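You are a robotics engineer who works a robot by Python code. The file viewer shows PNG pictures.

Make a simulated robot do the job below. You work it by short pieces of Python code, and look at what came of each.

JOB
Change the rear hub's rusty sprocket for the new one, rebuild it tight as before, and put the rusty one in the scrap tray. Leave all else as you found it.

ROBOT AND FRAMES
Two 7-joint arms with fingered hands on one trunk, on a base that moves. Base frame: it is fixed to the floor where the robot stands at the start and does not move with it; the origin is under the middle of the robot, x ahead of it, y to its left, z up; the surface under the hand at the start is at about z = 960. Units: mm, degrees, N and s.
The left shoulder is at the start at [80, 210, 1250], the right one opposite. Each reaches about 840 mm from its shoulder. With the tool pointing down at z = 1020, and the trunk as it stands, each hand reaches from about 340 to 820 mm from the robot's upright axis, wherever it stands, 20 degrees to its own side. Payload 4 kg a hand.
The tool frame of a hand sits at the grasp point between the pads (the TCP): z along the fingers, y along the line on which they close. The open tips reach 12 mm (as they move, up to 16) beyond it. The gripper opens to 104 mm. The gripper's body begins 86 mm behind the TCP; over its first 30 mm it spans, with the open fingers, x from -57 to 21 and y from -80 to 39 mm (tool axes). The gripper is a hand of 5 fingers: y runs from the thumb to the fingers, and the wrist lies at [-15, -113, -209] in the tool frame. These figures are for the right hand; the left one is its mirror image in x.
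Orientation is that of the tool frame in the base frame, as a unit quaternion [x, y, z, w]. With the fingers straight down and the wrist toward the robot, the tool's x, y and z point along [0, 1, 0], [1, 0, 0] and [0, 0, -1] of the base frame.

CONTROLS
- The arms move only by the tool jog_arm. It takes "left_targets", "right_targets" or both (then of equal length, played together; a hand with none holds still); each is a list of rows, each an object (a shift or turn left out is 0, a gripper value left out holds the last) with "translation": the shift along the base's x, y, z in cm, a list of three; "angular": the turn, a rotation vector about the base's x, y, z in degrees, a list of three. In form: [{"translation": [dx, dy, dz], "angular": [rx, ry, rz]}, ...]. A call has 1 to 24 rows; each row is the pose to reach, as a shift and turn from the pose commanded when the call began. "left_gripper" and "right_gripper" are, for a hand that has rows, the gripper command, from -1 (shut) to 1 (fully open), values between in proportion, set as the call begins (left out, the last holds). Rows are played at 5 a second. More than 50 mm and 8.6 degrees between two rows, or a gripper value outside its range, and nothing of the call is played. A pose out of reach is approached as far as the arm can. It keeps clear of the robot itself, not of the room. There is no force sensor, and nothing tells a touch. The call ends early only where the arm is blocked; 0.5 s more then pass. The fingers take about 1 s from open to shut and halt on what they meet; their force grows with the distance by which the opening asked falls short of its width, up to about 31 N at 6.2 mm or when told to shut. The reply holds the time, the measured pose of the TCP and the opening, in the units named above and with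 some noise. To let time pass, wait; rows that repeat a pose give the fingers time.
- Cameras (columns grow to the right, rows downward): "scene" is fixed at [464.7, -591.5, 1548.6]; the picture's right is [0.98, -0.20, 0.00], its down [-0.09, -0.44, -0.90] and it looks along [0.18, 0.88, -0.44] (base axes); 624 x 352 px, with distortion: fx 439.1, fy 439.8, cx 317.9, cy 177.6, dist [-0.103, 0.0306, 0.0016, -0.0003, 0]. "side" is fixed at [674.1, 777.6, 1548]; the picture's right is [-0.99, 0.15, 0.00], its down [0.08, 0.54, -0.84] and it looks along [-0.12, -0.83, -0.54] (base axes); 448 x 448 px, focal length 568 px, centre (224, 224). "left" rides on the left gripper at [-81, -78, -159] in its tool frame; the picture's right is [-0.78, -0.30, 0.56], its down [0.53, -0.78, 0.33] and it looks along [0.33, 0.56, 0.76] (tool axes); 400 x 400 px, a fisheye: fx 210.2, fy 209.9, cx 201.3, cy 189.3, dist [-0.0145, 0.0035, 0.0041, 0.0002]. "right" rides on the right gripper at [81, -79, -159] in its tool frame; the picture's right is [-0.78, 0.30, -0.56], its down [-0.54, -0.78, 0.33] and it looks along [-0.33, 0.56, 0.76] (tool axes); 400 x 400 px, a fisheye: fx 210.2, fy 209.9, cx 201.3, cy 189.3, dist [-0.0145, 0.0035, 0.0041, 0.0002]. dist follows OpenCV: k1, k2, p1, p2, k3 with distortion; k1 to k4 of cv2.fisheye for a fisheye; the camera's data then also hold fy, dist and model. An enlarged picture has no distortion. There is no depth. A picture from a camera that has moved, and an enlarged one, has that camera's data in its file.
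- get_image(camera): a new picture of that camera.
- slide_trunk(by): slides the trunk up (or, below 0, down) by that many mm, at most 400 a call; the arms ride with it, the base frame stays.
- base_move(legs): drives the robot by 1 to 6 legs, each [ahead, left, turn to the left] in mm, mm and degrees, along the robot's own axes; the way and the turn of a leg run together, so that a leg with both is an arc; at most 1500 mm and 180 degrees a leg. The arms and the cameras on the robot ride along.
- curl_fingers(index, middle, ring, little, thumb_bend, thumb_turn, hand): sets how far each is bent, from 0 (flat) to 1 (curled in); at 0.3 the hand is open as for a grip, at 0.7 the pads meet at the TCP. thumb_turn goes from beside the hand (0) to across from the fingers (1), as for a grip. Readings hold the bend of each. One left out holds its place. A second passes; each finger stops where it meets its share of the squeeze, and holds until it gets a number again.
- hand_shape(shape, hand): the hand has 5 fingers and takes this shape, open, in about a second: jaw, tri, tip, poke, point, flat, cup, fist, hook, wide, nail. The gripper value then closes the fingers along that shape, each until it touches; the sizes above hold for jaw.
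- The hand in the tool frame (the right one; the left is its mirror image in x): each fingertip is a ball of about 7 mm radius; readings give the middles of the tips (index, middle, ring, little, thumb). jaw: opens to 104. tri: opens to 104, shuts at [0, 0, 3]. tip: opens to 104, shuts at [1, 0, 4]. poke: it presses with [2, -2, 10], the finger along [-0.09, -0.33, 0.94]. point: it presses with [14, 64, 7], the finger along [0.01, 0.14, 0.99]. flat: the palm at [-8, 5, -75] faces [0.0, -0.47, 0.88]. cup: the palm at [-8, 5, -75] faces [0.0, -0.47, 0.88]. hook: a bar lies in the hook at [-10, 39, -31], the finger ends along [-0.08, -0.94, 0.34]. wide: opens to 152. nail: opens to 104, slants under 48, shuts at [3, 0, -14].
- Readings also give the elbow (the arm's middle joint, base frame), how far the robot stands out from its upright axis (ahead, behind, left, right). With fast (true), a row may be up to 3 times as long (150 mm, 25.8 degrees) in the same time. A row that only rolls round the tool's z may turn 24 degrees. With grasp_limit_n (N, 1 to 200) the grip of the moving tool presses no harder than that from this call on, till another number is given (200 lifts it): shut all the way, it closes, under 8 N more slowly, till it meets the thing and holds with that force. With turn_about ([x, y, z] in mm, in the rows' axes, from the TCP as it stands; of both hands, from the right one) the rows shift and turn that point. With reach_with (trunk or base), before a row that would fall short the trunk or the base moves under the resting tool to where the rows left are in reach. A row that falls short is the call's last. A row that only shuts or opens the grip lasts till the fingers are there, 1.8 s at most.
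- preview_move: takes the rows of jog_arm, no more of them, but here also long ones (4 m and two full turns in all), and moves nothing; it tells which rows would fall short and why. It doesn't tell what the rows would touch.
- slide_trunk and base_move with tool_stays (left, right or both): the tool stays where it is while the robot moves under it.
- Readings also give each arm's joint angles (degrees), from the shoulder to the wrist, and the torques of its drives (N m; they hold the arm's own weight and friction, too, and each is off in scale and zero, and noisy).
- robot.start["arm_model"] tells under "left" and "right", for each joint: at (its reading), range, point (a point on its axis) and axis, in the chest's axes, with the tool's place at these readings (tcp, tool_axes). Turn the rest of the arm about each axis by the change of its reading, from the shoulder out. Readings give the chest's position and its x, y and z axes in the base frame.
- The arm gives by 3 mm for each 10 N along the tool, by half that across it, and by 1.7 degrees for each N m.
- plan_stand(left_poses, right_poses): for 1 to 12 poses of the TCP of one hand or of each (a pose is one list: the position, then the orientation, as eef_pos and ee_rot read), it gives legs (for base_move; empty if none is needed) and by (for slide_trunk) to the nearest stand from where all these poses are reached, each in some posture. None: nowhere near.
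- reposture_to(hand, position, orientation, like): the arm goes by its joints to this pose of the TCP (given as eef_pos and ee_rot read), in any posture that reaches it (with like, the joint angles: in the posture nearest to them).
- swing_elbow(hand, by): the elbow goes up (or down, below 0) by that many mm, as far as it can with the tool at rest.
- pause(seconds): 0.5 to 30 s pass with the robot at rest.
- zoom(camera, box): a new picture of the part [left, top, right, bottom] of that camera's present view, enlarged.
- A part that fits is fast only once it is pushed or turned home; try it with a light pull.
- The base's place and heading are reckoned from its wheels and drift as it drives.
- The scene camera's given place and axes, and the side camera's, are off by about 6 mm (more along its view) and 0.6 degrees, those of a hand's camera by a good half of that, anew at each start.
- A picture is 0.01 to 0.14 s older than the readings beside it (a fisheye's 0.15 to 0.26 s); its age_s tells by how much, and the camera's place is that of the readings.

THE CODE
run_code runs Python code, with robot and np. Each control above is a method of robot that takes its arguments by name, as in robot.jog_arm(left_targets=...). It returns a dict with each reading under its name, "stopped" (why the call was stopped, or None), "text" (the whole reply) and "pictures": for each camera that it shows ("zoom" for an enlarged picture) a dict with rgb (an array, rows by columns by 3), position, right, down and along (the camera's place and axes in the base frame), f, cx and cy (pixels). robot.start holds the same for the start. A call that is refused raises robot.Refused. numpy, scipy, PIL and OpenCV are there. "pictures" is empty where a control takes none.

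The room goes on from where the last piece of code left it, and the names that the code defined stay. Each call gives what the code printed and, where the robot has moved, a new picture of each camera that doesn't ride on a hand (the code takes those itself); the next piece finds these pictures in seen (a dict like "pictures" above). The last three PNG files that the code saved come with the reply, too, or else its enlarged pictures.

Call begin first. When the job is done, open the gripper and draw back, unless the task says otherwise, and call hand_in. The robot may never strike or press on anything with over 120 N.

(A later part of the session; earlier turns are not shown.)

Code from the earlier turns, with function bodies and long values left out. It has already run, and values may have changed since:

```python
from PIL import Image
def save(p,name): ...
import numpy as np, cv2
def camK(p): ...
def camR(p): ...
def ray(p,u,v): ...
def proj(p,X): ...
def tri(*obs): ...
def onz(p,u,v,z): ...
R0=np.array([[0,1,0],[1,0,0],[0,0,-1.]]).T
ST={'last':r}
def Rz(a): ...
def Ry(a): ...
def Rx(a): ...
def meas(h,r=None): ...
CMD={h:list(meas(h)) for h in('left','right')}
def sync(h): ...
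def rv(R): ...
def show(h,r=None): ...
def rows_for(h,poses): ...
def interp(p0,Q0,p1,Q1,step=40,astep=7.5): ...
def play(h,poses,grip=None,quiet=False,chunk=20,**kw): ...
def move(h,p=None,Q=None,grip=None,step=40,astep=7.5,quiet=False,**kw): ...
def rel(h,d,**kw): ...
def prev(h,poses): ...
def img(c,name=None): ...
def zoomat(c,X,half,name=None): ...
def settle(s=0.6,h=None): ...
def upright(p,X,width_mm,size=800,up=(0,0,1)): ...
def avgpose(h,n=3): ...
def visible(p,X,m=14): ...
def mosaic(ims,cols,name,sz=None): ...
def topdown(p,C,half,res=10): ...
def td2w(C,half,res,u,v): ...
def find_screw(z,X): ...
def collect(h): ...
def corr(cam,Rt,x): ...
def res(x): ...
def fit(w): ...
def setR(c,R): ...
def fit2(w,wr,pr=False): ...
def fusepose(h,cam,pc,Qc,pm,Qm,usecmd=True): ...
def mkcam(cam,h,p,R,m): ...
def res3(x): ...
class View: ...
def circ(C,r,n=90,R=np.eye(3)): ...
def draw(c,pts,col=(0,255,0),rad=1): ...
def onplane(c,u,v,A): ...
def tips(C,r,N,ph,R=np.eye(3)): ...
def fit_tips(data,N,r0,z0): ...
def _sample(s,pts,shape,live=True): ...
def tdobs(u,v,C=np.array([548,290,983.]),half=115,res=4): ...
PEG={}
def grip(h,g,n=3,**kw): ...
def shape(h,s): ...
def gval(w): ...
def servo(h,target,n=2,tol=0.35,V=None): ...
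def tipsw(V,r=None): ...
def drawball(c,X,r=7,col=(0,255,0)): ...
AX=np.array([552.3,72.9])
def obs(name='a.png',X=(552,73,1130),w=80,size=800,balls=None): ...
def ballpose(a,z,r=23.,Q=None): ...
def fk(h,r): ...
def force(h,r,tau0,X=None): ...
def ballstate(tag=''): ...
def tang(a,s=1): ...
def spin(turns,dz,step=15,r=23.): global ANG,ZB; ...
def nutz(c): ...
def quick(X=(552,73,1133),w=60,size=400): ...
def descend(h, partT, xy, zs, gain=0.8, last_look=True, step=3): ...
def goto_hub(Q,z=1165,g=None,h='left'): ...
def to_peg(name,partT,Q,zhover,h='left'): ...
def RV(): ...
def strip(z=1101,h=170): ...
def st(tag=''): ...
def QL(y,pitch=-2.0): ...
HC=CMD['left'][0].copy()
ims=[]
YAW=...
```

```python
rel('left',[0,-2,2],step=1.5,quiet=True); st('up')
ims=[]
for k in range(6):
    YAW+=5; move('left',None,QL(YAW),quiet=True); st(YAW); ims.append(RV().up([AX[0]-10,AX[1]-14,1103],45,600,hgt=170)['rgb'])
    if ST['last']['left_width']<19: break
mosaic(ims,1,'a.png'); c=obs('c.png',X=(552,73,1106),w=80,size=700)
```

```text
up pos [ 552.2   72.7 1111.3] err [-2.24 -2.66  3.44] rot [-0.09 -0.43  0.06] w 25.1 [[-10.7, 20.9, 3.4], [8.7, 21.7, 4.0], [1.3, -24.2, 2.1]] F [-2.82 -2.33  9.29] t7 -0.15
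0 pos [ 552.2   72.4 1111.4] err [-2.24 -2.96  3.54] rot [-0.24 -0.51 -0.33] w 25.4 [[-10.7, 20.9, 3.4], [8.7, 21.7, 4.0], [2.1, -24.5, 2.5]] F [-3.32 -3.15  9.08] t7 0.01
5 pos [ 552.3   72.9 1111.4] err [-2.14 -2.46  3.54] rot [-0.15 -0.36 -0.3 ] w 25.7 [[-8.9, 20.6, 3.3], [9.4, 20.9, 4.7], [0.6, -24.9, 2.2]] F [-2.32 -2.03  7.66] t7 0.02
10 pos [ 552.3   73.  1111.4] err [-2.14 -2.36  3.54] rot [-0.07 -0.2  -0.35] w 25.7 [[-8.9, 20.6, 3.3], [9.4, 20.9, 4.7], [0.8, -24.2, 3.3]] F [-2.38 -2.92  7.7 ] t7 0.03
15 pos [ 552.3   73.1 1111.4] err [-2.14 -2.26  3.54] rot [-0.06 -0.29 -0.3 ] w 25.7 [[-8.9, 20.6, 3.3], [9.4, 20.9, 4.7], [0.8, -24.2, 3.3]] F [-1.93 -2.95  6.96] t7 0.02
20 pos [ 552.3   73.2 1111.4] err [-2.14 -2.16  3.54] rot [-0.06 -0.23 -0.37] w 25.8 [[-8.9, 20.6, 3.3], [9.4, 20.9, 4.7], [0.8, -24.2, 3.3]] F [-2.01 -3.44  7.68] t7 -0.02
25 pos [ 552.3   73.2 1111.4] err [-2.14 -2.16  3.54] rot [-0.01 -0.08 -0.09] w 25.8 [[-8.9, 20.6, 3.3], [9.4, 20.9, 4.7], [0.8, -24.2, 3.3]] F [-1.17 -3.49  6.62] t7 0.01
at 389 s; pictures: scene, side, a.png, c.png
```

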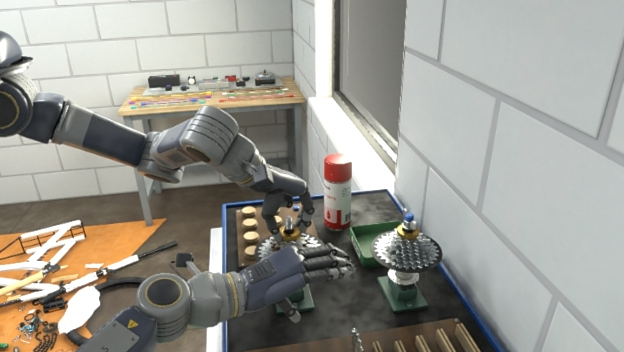

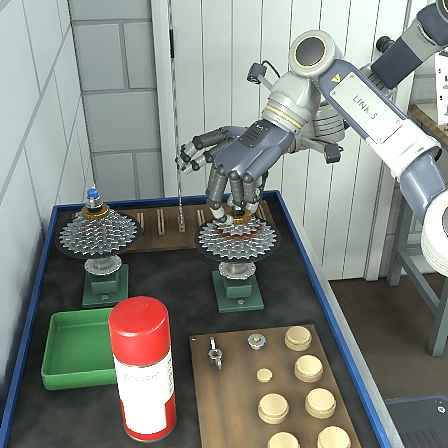

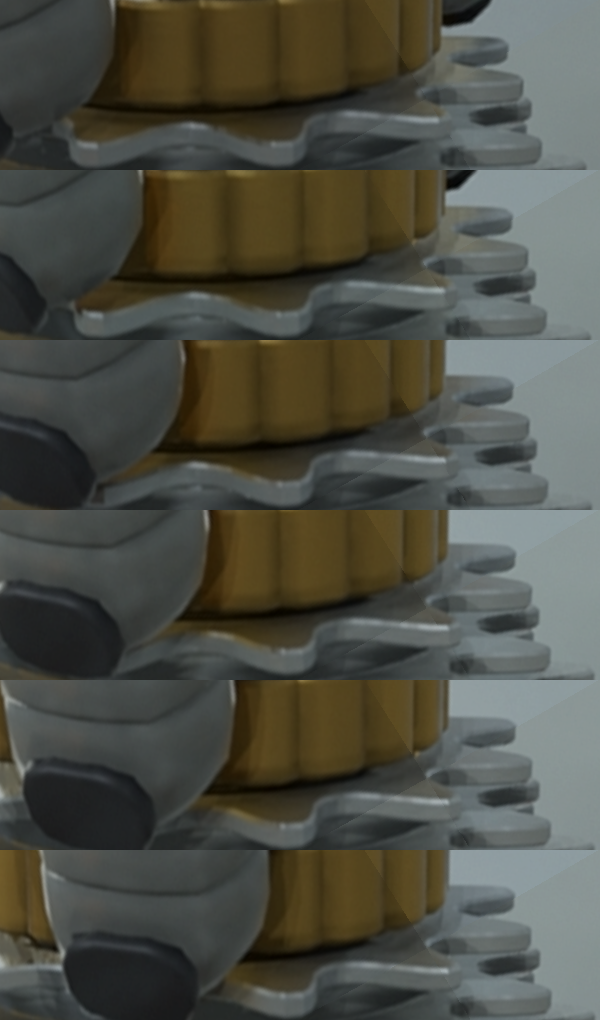

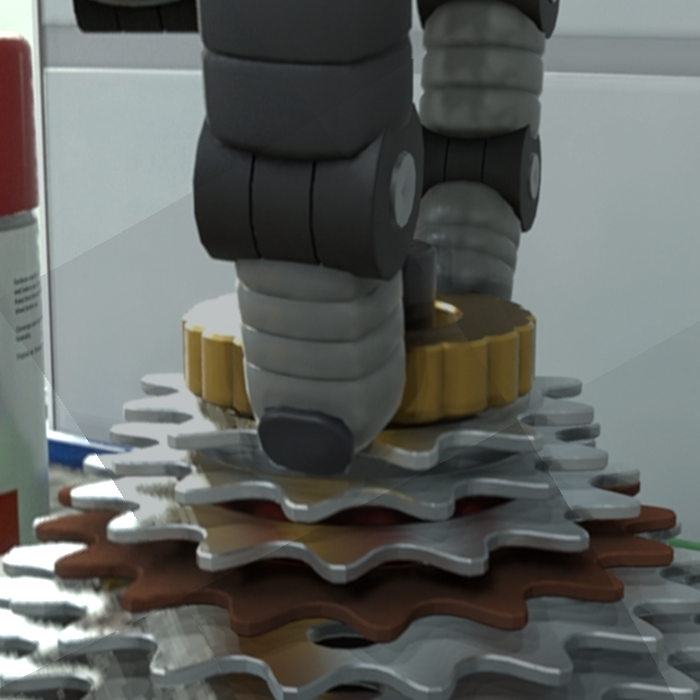

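```python
HC=np.array([554.0,73.5,1111.3])
move('left',HC,quiet=True); grip('left',-1,2,grasp_limit_n=12); st()
RINGROT=56.
def stroke(y0,y1,z,dz,lim=12,gopen=0.05,first=False,pitch=-2.0,verbose=True):
    global YAW
    if not first:
        grip('left',gopen,3)
        move('left',[HC[0],HC[1],z+1.5],QL(y0,pitch),astep=8,quiet=True); move('left',[HC[0],HC[1],z],quiet=True)
        grip('left',-1,3,grasp_limit_n=lim)
        if verbose: st('grip')
    ok=move('left',[HC[0],HC[1],z+dz],QL(y1,pitch),astep=6,quiet=True); YAW=y1
    if verbose: st('end')
    return ok
stroke(25,55,1111.3,0.1,first=True); RINGROT+=30
ims=[]
for k in range(3):
    stroke(-80,55,1111.3+0.3*k,0.35); RINGROT+=135
    ims.append(RV().up([AX[0],AX[1],1105],60,500,hgt=300)['rgb'])
mosaic(ims,3,'a.png')
```

```text
pos [ 552.9   74.  1111.4] err [-1.1  0.5  0.1] rot [0.11 0.11 0.17] w 29.9 [[-8.2, 21.8, 3.5], [8.9, 21.8, 4.4], [0.2, -25.3, 3.2]] F [0.5  0.23 0.42] t7 0.14
end pos [ 552.2   73.9 1112.4] err [-1.8  0.4  1. ] rot [ 0.34 -0.2   0.09] w 30.8 [[-8.2, 21.8, 3.5], [8.5, 23.3, 4.3], [0.6, -25.1, 2.8]] F [-0.26 -1.6  -0.11] t7 0.09
grip pos [ 553.    73.5 1112.3] err [-1.  0.  1.] rot [0.27 0.09 0.21] w 32.1 [[-8.7, 21.9, 4.7], [8.9, 23.5, 3.9], [0.1, -25.2, 2.0]] F [ 1.31 -1.13 -2.91] t7 0.06
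end pos [ 551.3   72.4 1111.8] err [-2.7  -1.1   0.15] rot [ 0.12 -0.13 -0.06] w 31.2 [[-9.1, 22.9, 4.2], [8.9, 23.5, 3.9], [0.1, -25.2, 2.0]] F [ 0.44 -2.97 -0.3 ] t7 -0.06
grip pos [ 551.8   72.  1112.4] err [-2.2 -1.5  0.8] rot [ 0.14  0.19 -0.02] w 31.5 [[-8.8, 22.3, 4.2], [8.8, 23.0, 3.9], [0.3, -24.8, 3.3]] F [ 2.18 -3.08 -2.02] t7 0.0
end pos [ 551.9   72.5 1112.7] err [-2.1  -1.    0.75] rot [-0.14  0.19  0.2 ] w 30.8 [[-8.8, 22.3, 4.2], [9.1, 21.6, 4.4], [0.3, -24.8, 3.3]] F [-1.6  -2.91 -0.55] t7 0.06
grip pos [ 551.6   72.8 1111.6] err [-2.4 -0.7 -0.3] rot [-0.1   0.28 -0.02] w 33.5 [[-9.2, 21.7, 3.6], [8.8, 22.1, 3.3], [0.0, -24.9, 2.9]] F [ 1.97 -2.9  -3.95] t7 -0.01
end pos [ 553.5   74.1 1112.8] err [-0.5   0.6   0.55] rot [-0.06  0.05 -0.17] w 30.6 [[-9.2, 21.7, 3.6], [8.6, 22.3, 4.3], [1.0, -25.2, 3.4]] F [ 0.71 -4.29 -0.28] t7 -0.12
at 435 s; pictures: scene, side, a.png
```

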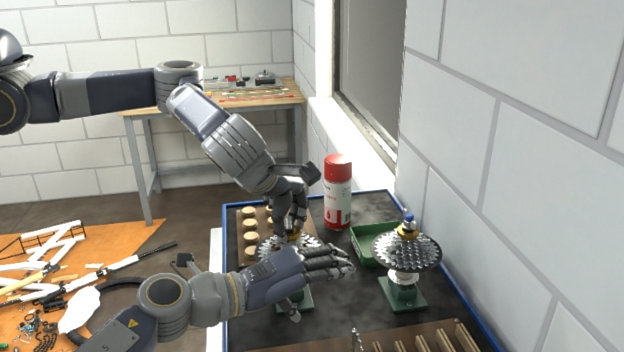

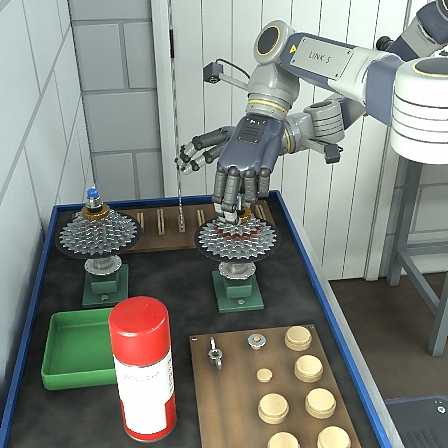

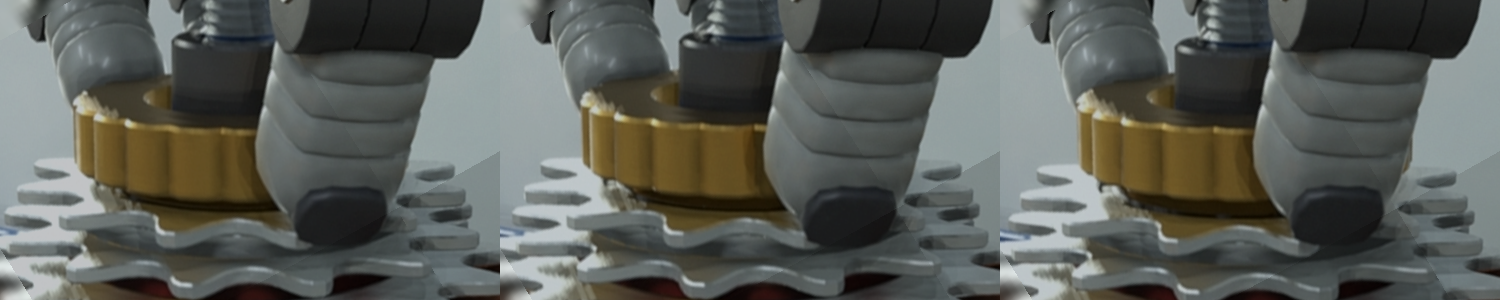

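```python
ims=[]
for k in range(4):
    stroke(-80,55,1111.8+0.3*k,0.35); RINGROT+=135
    ims.append(RV().up([AX[0],AX[1],1107],55,600,hgt=400)['rgb'])
mosaic(ims,2,'a.png'); print(RINGROT)
```

```text
grip pos [ 552.    72.9 1112.9] err [-2.  -0.6  1.1] rot [-0.19  0.04 -0.13] w 32.4 [[-7.9, 22.4, 3.7], [9.0, 22.6, 4.5], [-0.5, -25.8, 3.5]] F [ 0.75 -2.36 -4.54] t7 0.03
end pos [ 551.7   72.7 1112.5] err [-2.3  -0.8   0.35] rot [-0.14  0.19 -0.06] w 34.0 [[-8.8, 23.3, 2.0], [9.0, 21.7, 4.0], [-0.4, -24.2, 3.7]] F [-0.86 -3.58 -3.87] t7 0.0
grip pos [ 553.    73.1 1112.1] err [-1.  -0.4  0. ] rot [-0.31  0.15 -0.13] w 33.1 [[-9.0, 21.5, 2.5], [9.0, 21.8, 4.1], [0.9, -25.0, 3.0]] F [ 0.57 -2.3  -5.17] t7 0.01
end pos [ 552.1   73.7 1113. ] err [-1.9   0.2   0.55] rot [ 0.16 -0.02 -0.16] w 32.8 [[-8.6, 22.7, 3.4], [9.8, 23.0, 4.4], [0.9, -25.0, 3.0]] F [ 1.21 -3.44 -2.68] t7 -0.09
grip pos [ 552.2   71.9 1113.7] err [-1.8 -1.6  1.3] rot [-0.3   0.03 -0.13] w 32.1 [[-8.5, 22.4, 3.4], [7.4, 23.1, 4.7], [0.0, -25.4, 3.2]] F [ 0.58 -2.45 -4.48] t7 0.0
end pos [ 551.7   71.8 1113.8] err [-2.3  -1.7   1.05] rot [ 0.12  0.23 -0.02] w 32.6 [[-8.5, 22.4, 3.4], [9.2, 22.8, 4.4], [-0.3, -25.1, 2.9]] F [-2.34 -4.31 -2.1 ] t7 0.06
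grip pos [ 553.4   73.  1112.4] err [-0.6 -0.5 -0.3] rot [-0.29 -0.08  0.1 ] w 32.9 [[-8.5, 21.3, 3.8], [8.9, 23.3, 3.8], [0.1, -24.1, 2.7]] F [ 1.19 -3.06 -4.61] t7 -0.01
end pos [ 551.6   74.2 1113.6] err [-2.4   0.7   0.55] rot [ 0.08  0.12 -0.05] w 32.3 [[-8.5, 21.3, 3.8], [9.2, 22.1, 3.6], [-1.7, -25.1, 3.8]] F [-0.29 -3.85 -5.11] t7 -0.05
1031.0
at 489 s; pictures: scene, side, a.png
```

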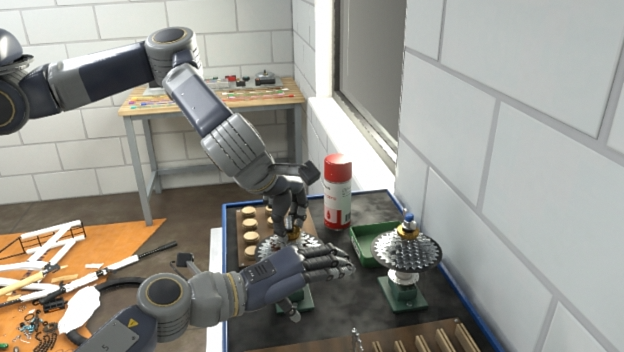

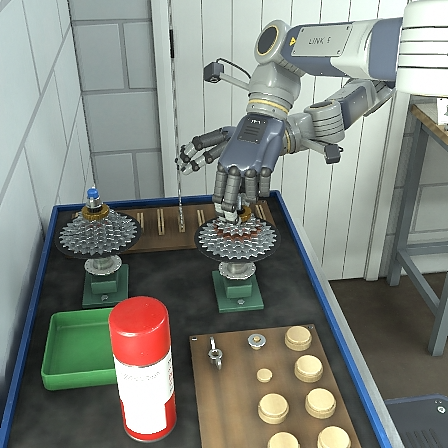

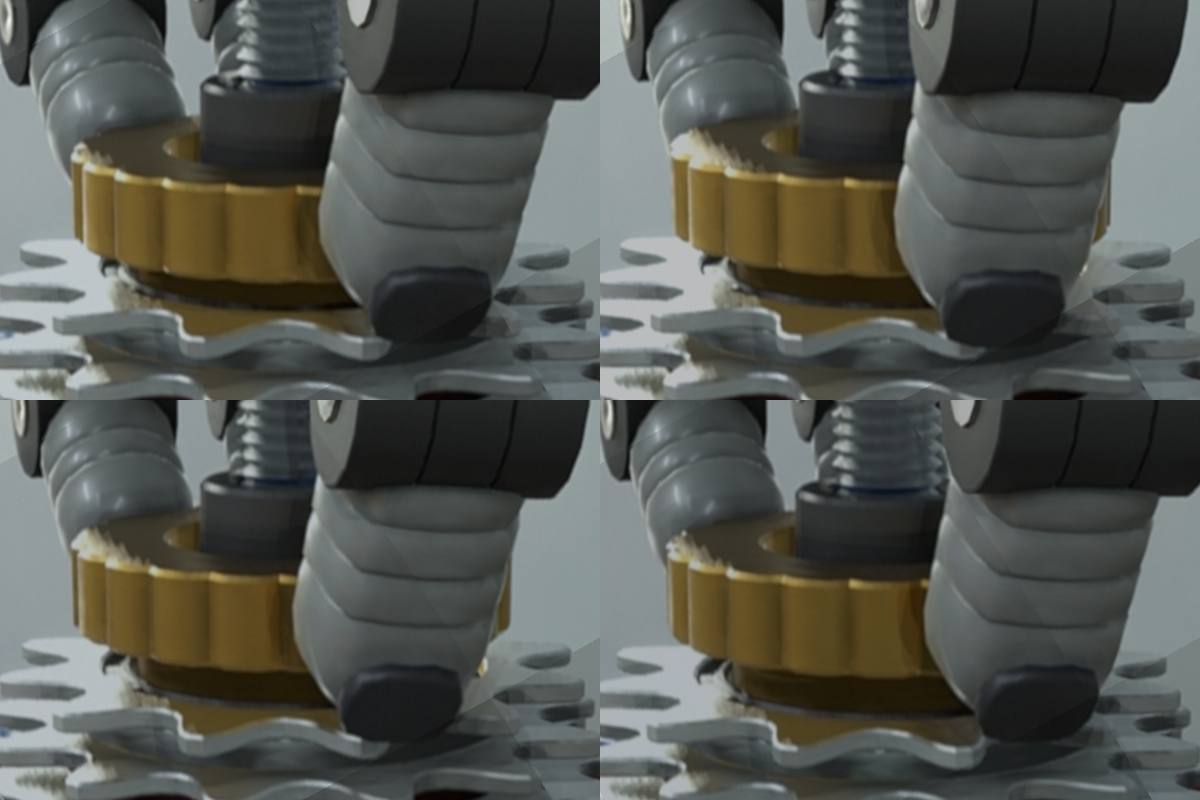

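```python
show('left'); print(ST['last']['left_elbow'])
tau0=np.array(ST['last']['left_joint torques'])
ims=[RV().up([AX[0],AX[1],1107],55,600,hgt=400)['rgb']]
rel('left',[0,0,2],step=1,quiet=True); st(); rel('left',[0,0,2],step=1,quiet=True); st()
ims.append(RV().up([AX[0],AX[1],1107],55,600,hgt=400)['rgb']); mosaic(ims,2,'a.png')
```

```text
left t 489.1 pos [ 551.6   74.2 1113.6] err [-2.4   0.7   0.55] roterr [ 0.08  0.12 -0.05] w 32.3 J [6.0, 96.7, -105.6, 75.7, 68.0, -98.6, 123.9] stop None
[373.8, 261.4, 1393.2]
 pos [ 552.    74.  1113.8] err [-2.    0.5  -1.25] rot [-0.13  0.2  -0.27] w 32.4 [[-8.5, 21.3, 3.8], [9.2, 22.1, 3.6], [-1.7, -25.1, 3.8]] F [-1.55 -0.21 -1.8 ] t7 0.04
 pos [ 551.2   73.4 1115.3] err [-2.8  -0.1  -1.75] rot [-0.13  0.2  -0.27] w 32.1 [[-9.1, 23.3, 4.2], [9.2, 22.1, 3.6], [-1.7, -25.1, 3.8]] F [-2.   -0.39 -6.37] t7 0.17
at 490 s; pictures: scene, side, a.png
```

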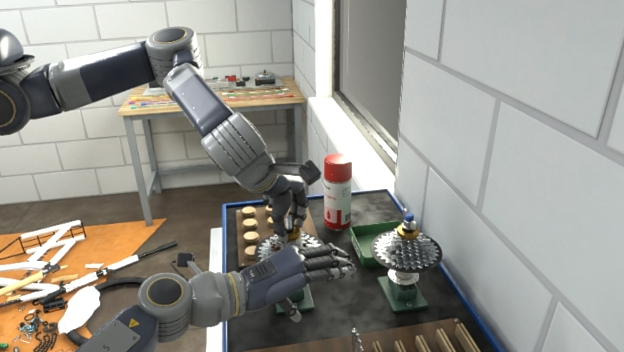

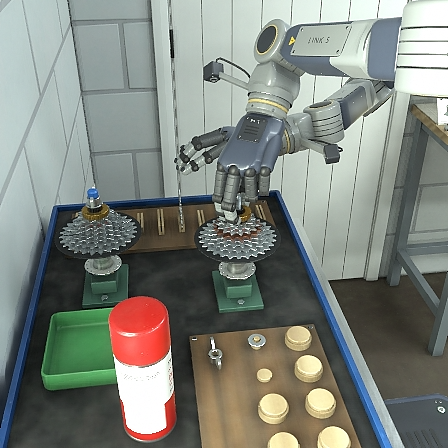

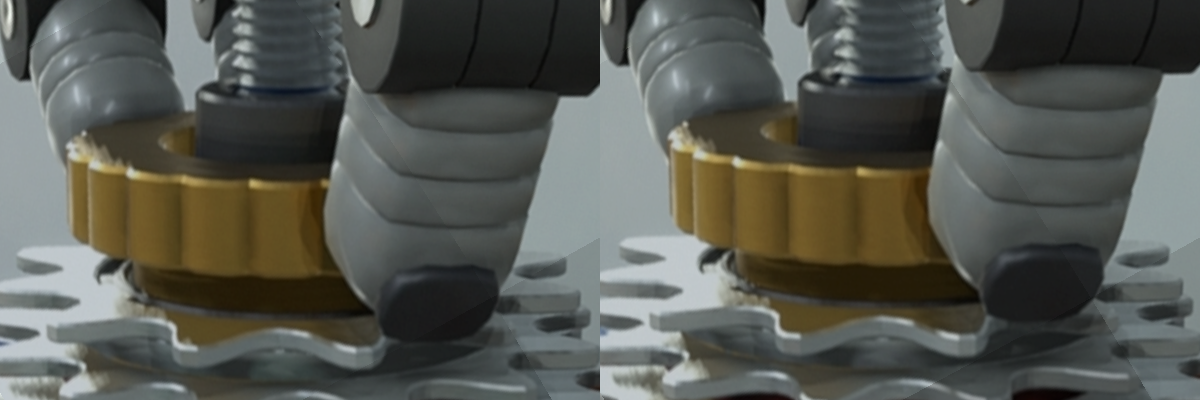

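```python
rel('left',[0,0,-4],step=2,quiet=True)
ims=[]
for k in range(3):
    stroke(-80,55,1112.3+0.3*k,0.5); RINGROT+=135
    ims.append(RV().up([AX[0],AX[1],1107],55,600,hgt=400)['rgb'])
tau0=np.array(ST['last']['left_joint torques'])
rel('left',[0,0,2],step=1,quiet=True); st(); rel('left',[0,0,1.5],step=1,quiet=True); st()
ims.append(RV().up([AX[0],AX[1],1107],55,600,hgt=400)['rgb'])
mosaic(ims,2,'a.png'); print(RINGROT); show('left'); print(ST['last']['left_elbow'])
```

```text
grip pos [ 552.2   71.9 1111.9] err [-1.8 -1.6 -0.4] rot [-0.18 -0.07 -0.13] w 31.5 [[-8.4, 22.4, 3.8], [8.3, 21.7, 4.2], [0.0, -24.6, 3.0]] F [-0.52  2.49 -3.42] t7 0.04
end pos [ 552.5   73.1 1113.4] err [-1.5 -0.4  0.6] rot [ 0.23 -0.16 -0.06] w 29.8 [[-9.1, 21.9, 5.2], [8.3, 21.7, 4.2], [-0.4, -25.2, 3.0]] F [-0.74  1.15  0.51] t7 0.07
grip pos [ 552.5   72.5 1113.4] err [-1.5 -1.   0.8] rot [ 0.05 -0.06 -0.24] w 31.2 [[-8.5, 21.5, 4.7], [9.0, 22.5, 4.4], [-0.3, -25.2, 2.6]] F [-0.49  2.46 -2.46] t7 -0.02
end pos [ 552.1   74.  1113.2] err [-1.9  0.5  0.1] rot [0.08 0.12 0.09] w 30.1 [[-8.5, 21.5, 4.7], [9.0, 22.5, 4.4], [0.9, -25.3, 3.5]] F [-0.38 -1.1   1.61] t7 0.02
grip pos [ 552.1   74.1 1112.8] err [-1.9  0.6 -0.1] rot [-0.2   0.16  0.09] w 33.4 [[-8.9, 23.7, 4.2], [8.5, 23.2, 3.6], [-0.7, -24.8, 3.8]] F [-0.73  3.   -2.87] t7 0.04
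end pos [ 552.3   73.2 1114.1] err [-1.7 -0.3  0.7] rot [ 0.05  0.02 -0.02] w 33.6 [[-8.9, 23.7, 4.2], [8.5, 23.2, 3.6], [-1.2, -24.7, 2.5]] F [-3.79 -0.33  1.46] t7 0.17
 pos [ 552.3   73.2 1114.2] err [-1.7 -0.3 -1.2] rot [-0.03  0.16  0.09] w 33.4 [[-8.9, 23.7, 4.2], [8.5, 23.2, 3.6], [-1.2, -24.7, 2.5]] F [-0.41 -0.02 -1.81] t7 0.04
 pos [ 552.4   73.2 1114.5] err [-1.6 -0.3 -2.4] rot [0.01 0.27 0.09] w 33.4 [[-8.9, 23.7, 4.2], [8.5, 23.2, 3.6], [-1.2, -24.7, 2.5]] F [-0.96  0.57 -4.19] t7 0.14
1436.0
left t 533.1 pos [ 552.4   73.2 1114.5] err [-1.6 -0.3 -2.4] roterr [0.01 0.27 0.09] w 33.4 J [3.9, 102.7, -113.2, 75.6, 76.3, -93.4, 125.4] stop None
[367.1, 248.5, 1421.5]
at 533 s; pictures: scene, side, a.png
```

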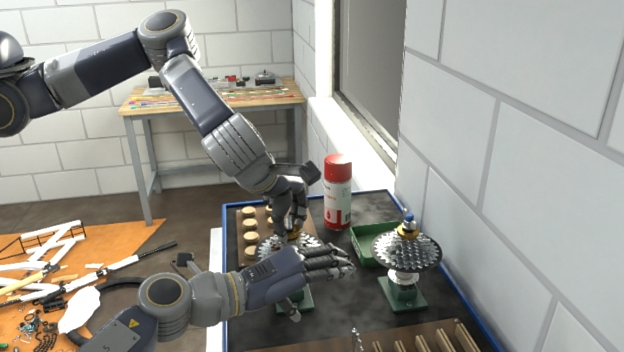

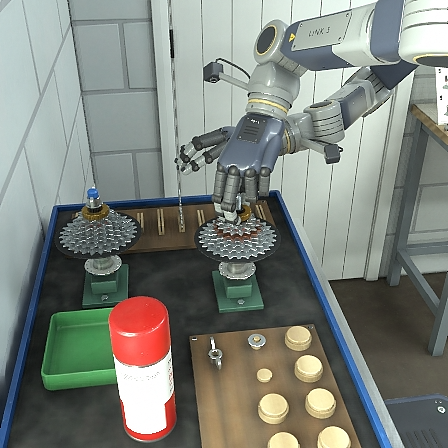

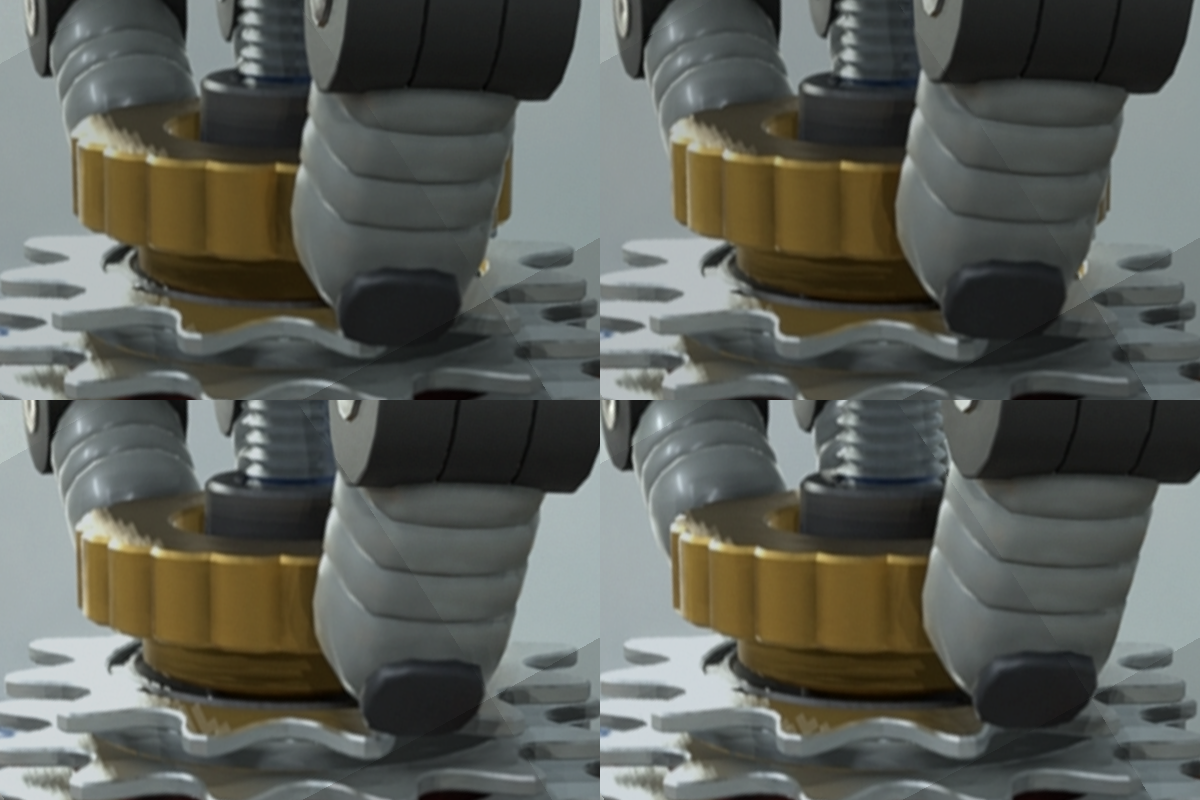

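```python
rel('left',[0,0,-3.5],step=2,quiet=True); grip('left',0.05,3)
move('left',CMD['left'][0]+[0,0,3],QL(0),quiet=True)
r=robot.swing_elbow(hand='left',by=-120); ST['last']=r; print(r['left_elbow'],r['stopped']); show('left')
ims=[]
for k in range(2):
    stroke(-80,55,1113.2+0.3*k,0.8); RINGROT+=135
    ims.append(RV().up([AX[0],AX[1],1107],55,600,hgt=400)['rgb'])
    z0=meas('left')[0][2]; rel('left',[0,0,2],step=1,quiet=True); rel('left',[0,0,2],step=1,quiet=True); st('pull')
    ims.append(RV().up([AX[0],AX[1],1107],55,600,hgt=400)['rgb'])
    if meas('left')[0][2]-z0>2.6: print('free?'); break
    rel('left',[0,0,-4],step=2,quiet=True)
mosaic(ims,2,'a.png'); print(RINGROT)
```

```text
[331.2, 375.4, 1327.9] None
left t 538.8 pos [ 551.9   74.1 1116.7] err [-2.1  0.6  0.3] roterr [ 0.   -0.11  0.  ] w 53.9 J [29.2, 85.8, -91.8, 96.5, 48.6, -74.9, 72.9] stop None
grip pos [ 552.1   72.4 1113.4] err [-1.9 -1.1  0.2] rot [-0.19  0.05  0.1 ] w 33.6 [[-9.0, 22.5, 3.9], [9.7, 22.5, 3.8], [-0.2, -26.1, 2.4]] F [ 1.16  3.3  -6.43] t7 -0.09
end pos [ 551.7   73.9 1113.8] err [-2.3  0.4 -0.2] rot [0.3  0.05 0.31] w 31.9 [[-9.8, 22.0, 4.3], [9.7, 22.5, 3.8], [-1.2, -26.1, 2.6]] F [ 3.28  2.54 -1.67] t7 -0.17
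pull pos [ 551.9   73.7 1118.8] err [-2.1  0.2  0.8] rot [ 0.08  0.12 -0.05] w 30.8 [[-9.2, 22.0, 4.7], [9.1, 22.5, 4.0], [-1.2, -26.1, 2.6]] F [ 2.61  0.32 -1.67] t7 -0.07
free?
1571.0
at 552 s; pictures: scene, side, a.png
```

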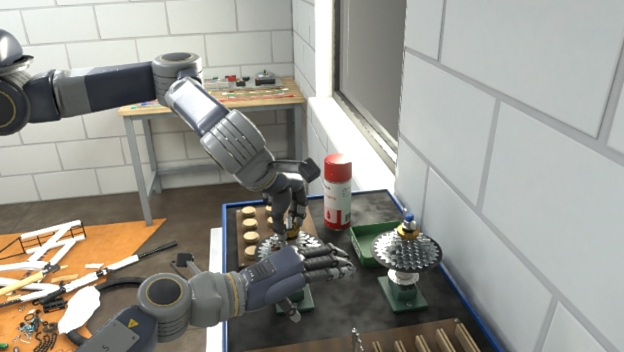

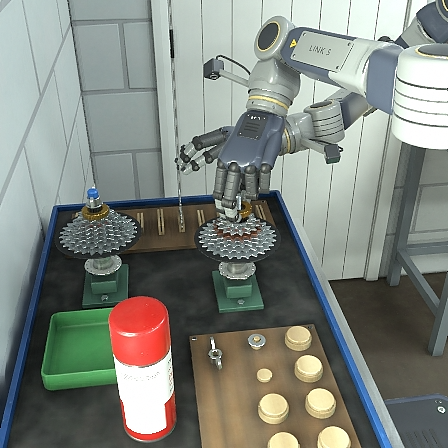

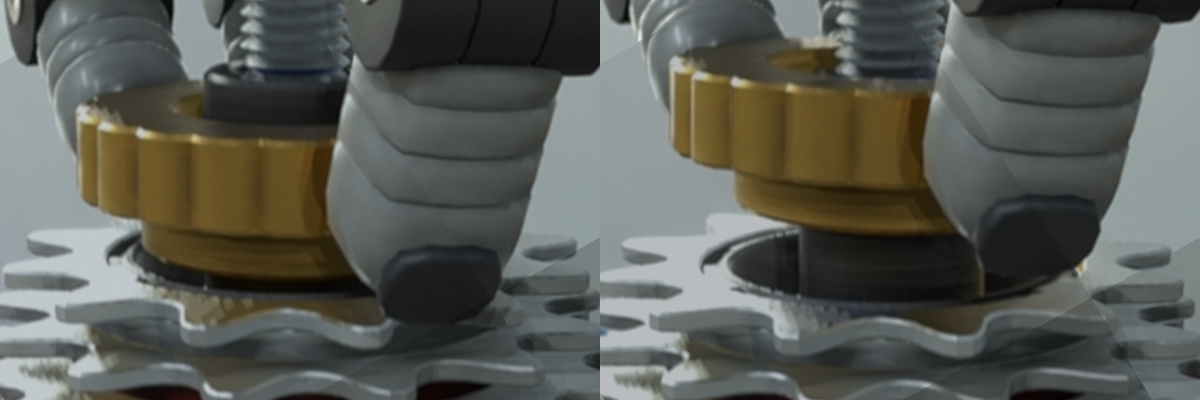

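```python
rel('left',[0,0,14],step=2,quiet=True); rel('left',[0,0,32],step=4,quiet=True)
move('left',None,QL(-20),quiet=True)
V=View('left').loc(); VR=RV()
c1=VR.up([552,73,1150],70,800,'a.png'); c2=V.up(V.p+[0,0,-3],70,800,'b.png'); c3=VR.up([552,73,1102],60,800,'c.png')
```

```text
left loc ['r1', 'r3', 'r4', 'p2', 'p3', 'p4'] shift [-0.16 -0.11 -0.    0.01 -0.03  0.07] res 0.8412611017063023 tcp [ 552.17   73.21 1164.23]
at 559 s; pictures: scene, side, a.png, b.png, c.png
```

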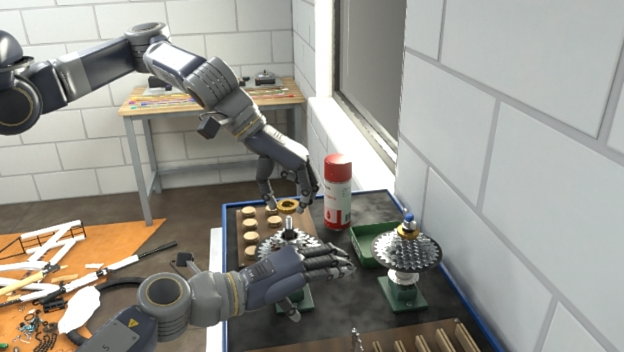

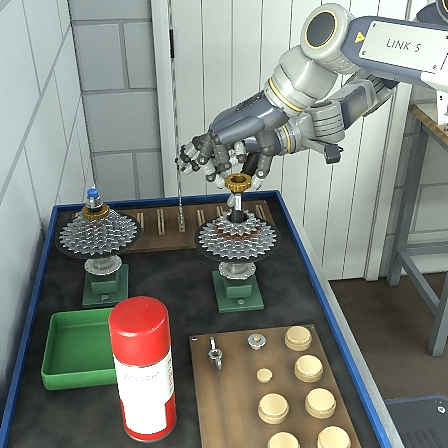

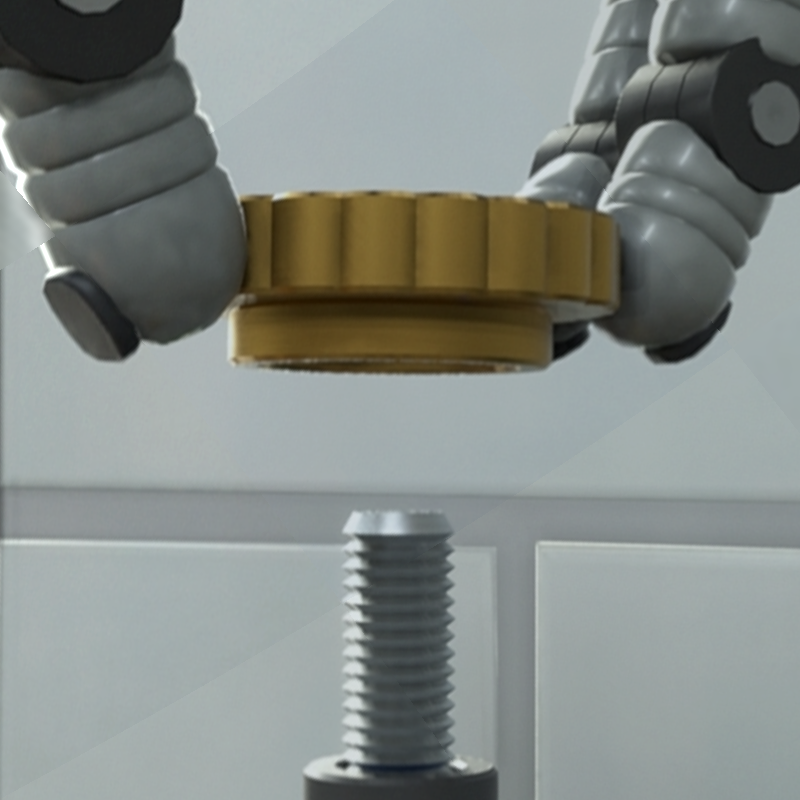

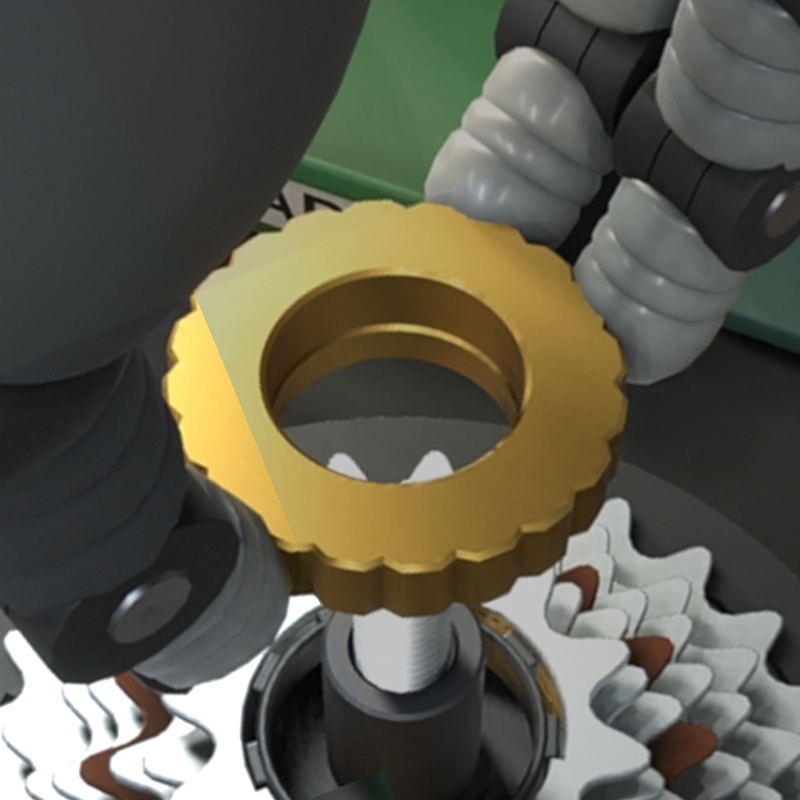

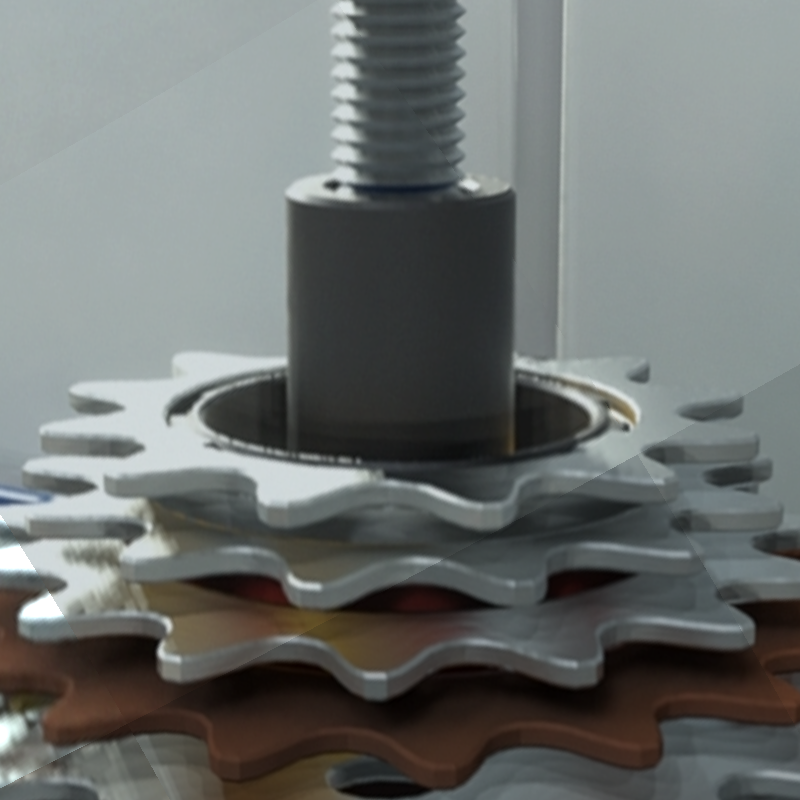

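```python
Xt,e=tri((c2,396,375),(c1,394,206)); zb=onplane(c1,390,365,AX)[1]; print(Xt,e,zb,onplane(c1,229,360,AX),onplane(c1,552,365,AX))
ringT=V.R.T@(np.array([Xt[0]-0.2,Xt[1]+0.3,zb])-V.p); print('ring bottom in tool',ringT)
to_peg('ring',ringT,QL(-20),1010)
V=descend('left',ringT,PEG['ring'],[984,976])
X=V.p+V.R@ringT; e=PEG['ring']-X
rel('left',[e[0]*.7,e[1]*.7,969.2-X[2]],step=1.5)
V=View('left').loc(); print(V.p+V.R@ringT); c=V.up(V.p+[0,0,-5],70,600,'a.png')
```

```text
[ 550.72   72.89 1166.88] [0.06 0.06] 1153.0735307513187 [ -15.23 1153.51] [  13.08 1153.07]
ring bottom in tool [-0.57 -1.91 11.1 ]
 at [546.44 263.75 998.53] n 3 e [  0.68   0.49 -14.53]
 at [548.27 265.16 984.83] n 3 e [-1.15 -0.91 -8.83]
 end [547.54 263.76 976.3 ] off [ 0.42 -0.48] cmd-true [ 1.18  0.45 -0.81]
left t 570.2 pos [548.  264.8 981.4] err [-2.08  0.24  1.86] roterr [-0.01  0.27 -0.21] w 31.0 J [63.3, 73.0, -105.5, 87.5, 63.8, -36.2, 14.2] stop None
left loc ['p1', 'p2', 'p3'] shift [-0.02 -0.14 -0.01  0.01 -0.    0.02] res 0.5060200728174656 tcp [548.05 264.65 980.82]
[546.38 264.64 969.67]
at 571 s; pictures: scene, side, a.png
```

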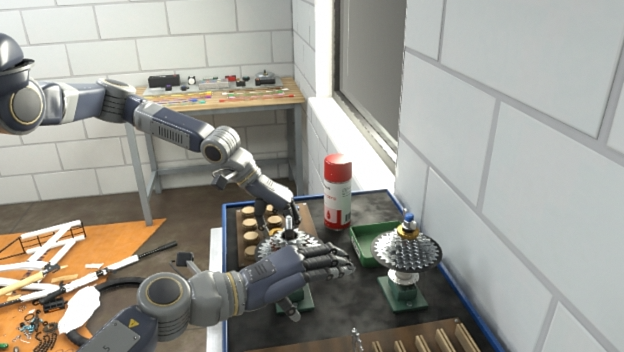

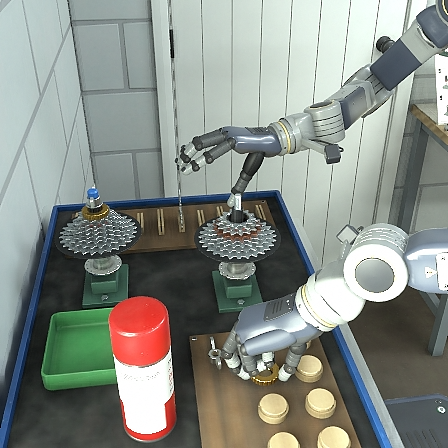

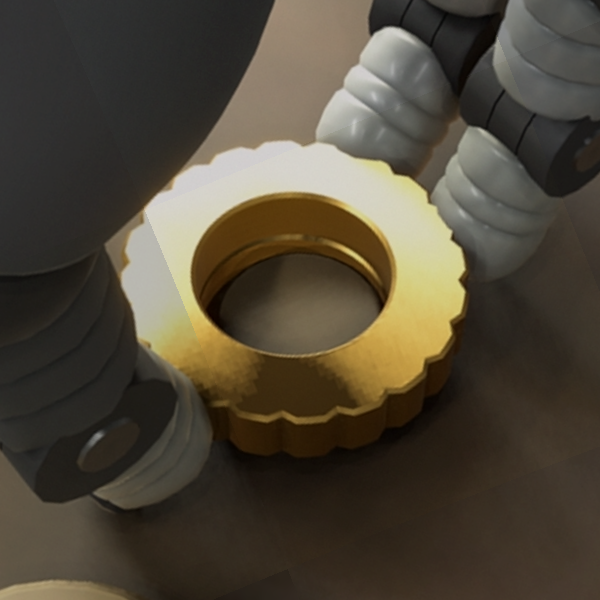

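```python
rel('left',[0,0,0.7],quiet=True); grip('left',-0.15,4); rel('left',[0,0,30],step=5,quiet=True)
V=View('left').loc(); c=V.up(PEG['ring']+[0,0,4],60,500,'b.png'); cring=c
move('left',[550,264,1190],step=30,quiet=True)
move('left',[625,150,1175],R0,quiet=True)
V=View('left').loc(); print(V.cam()['position'])
C=np.array([*AX,1101.1]); T=V.top(C,32,14); Image.fromarray(T).save('a.png'); save(V.raw,'c.png')
```

```text
left loc ['p1', 'p2', 'p3'] shift [-0.14 -0.08  0.54  0.04  0.03 -0.05] res 0.7735591555771905 tcp [ 547.75  264.08 1010.51]
left loc ['r4', 'p1', 'p2', 'p3', 'p4'] shift [ 0.7  -0.44  0.15 -0.03 -0.1   0.03] res 0.7659964623411661 tcp [ 623.67  147.45 1174.77]
[ 544.45   69.11 1333.19]
at 580 s; pictures: scene, side, b.png, a.png, c.png
```

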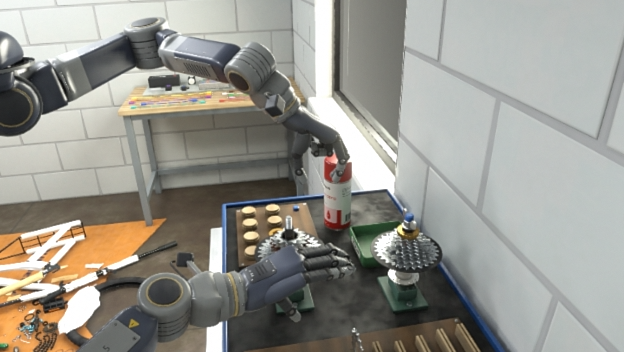

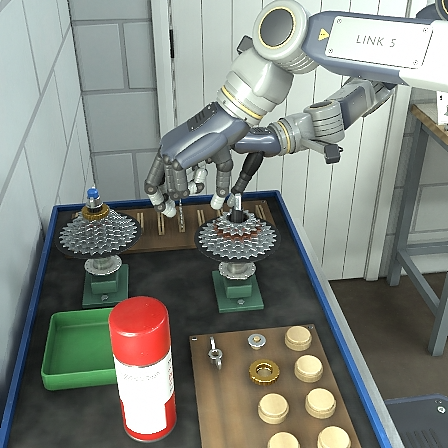

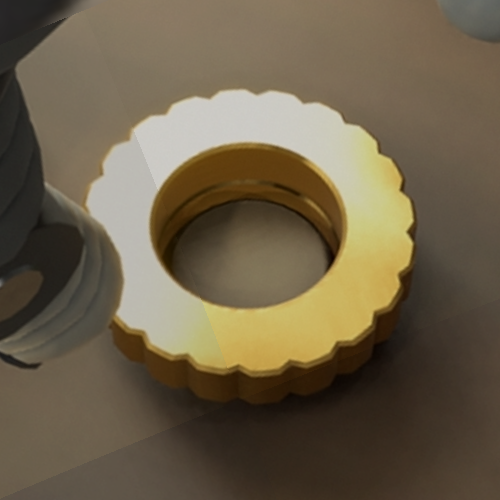

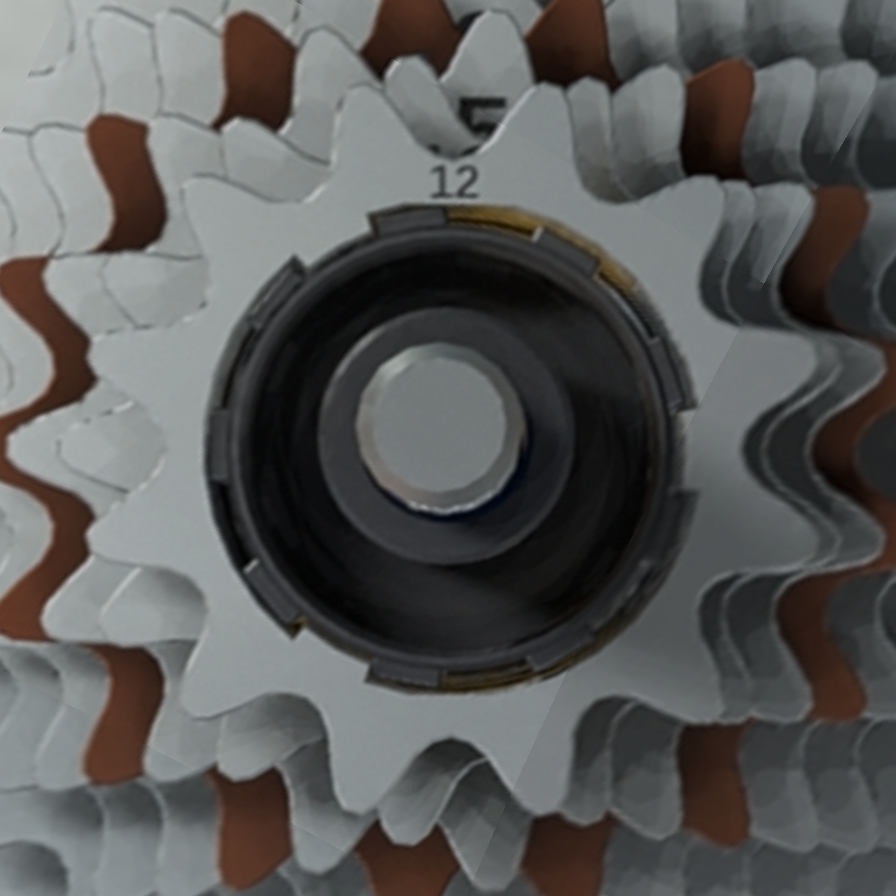

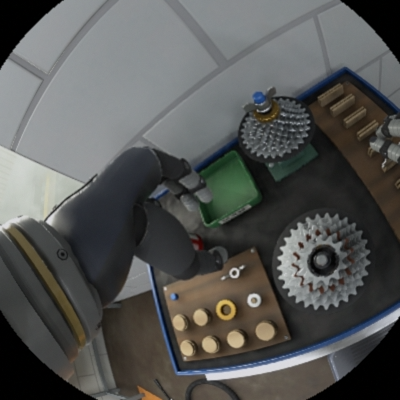

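```python
RINGXY=onz(cring,250,226,982.2)[:2]; print(RINGXY)
T12=T.copy()
Q=QL(-0.8,-1.0)
goto_hub(Q,1140,g=0.25)
V=descend('left',np.zeros(3),AX,[1120,1106.8],step=4)
tau0=np.array(ST['last']['left_joint torques'])
e=np.array([*AX,1106.8])-V.p; rel('left',e*[0.7,0.7,0.7],quiet=True)
grip('left',-1,8,grasp_limit_n=8); st('closed')
c=obs('a.png',X=(552,73,1102),w=90,size=900)
V=View('left'); c=V.up([552,73,1101],90,800,'b.png')
```

```text
[547.44 264.38]
 at [ 552.38   71.91 1140.14] n 6 e [ -0.08   0.99 -20.14]
 at [ 553.12   73.88 1120.75] n 4 e [ -0.82  -0.98 -13.95]
 end [ 551.45   72.88 1107.11] off [-0.85 -0.02] cmd-true [ 2.13  0.53 -1.2 ]
closed pos [ 552.1   72.2 1110.2] err [-2.07 -1.23  4.51] rot [-0.08 -0.05  0.15] w 35.3 [[-8.0, 23.0, 3.2], [8.5, 24.3, 4.4], [-0.7, -24.8, 2.9]] F [1.72 0.52 6.21] t7 -0.07
at 592 s; pictures: scene, side, a.png, b.png
```

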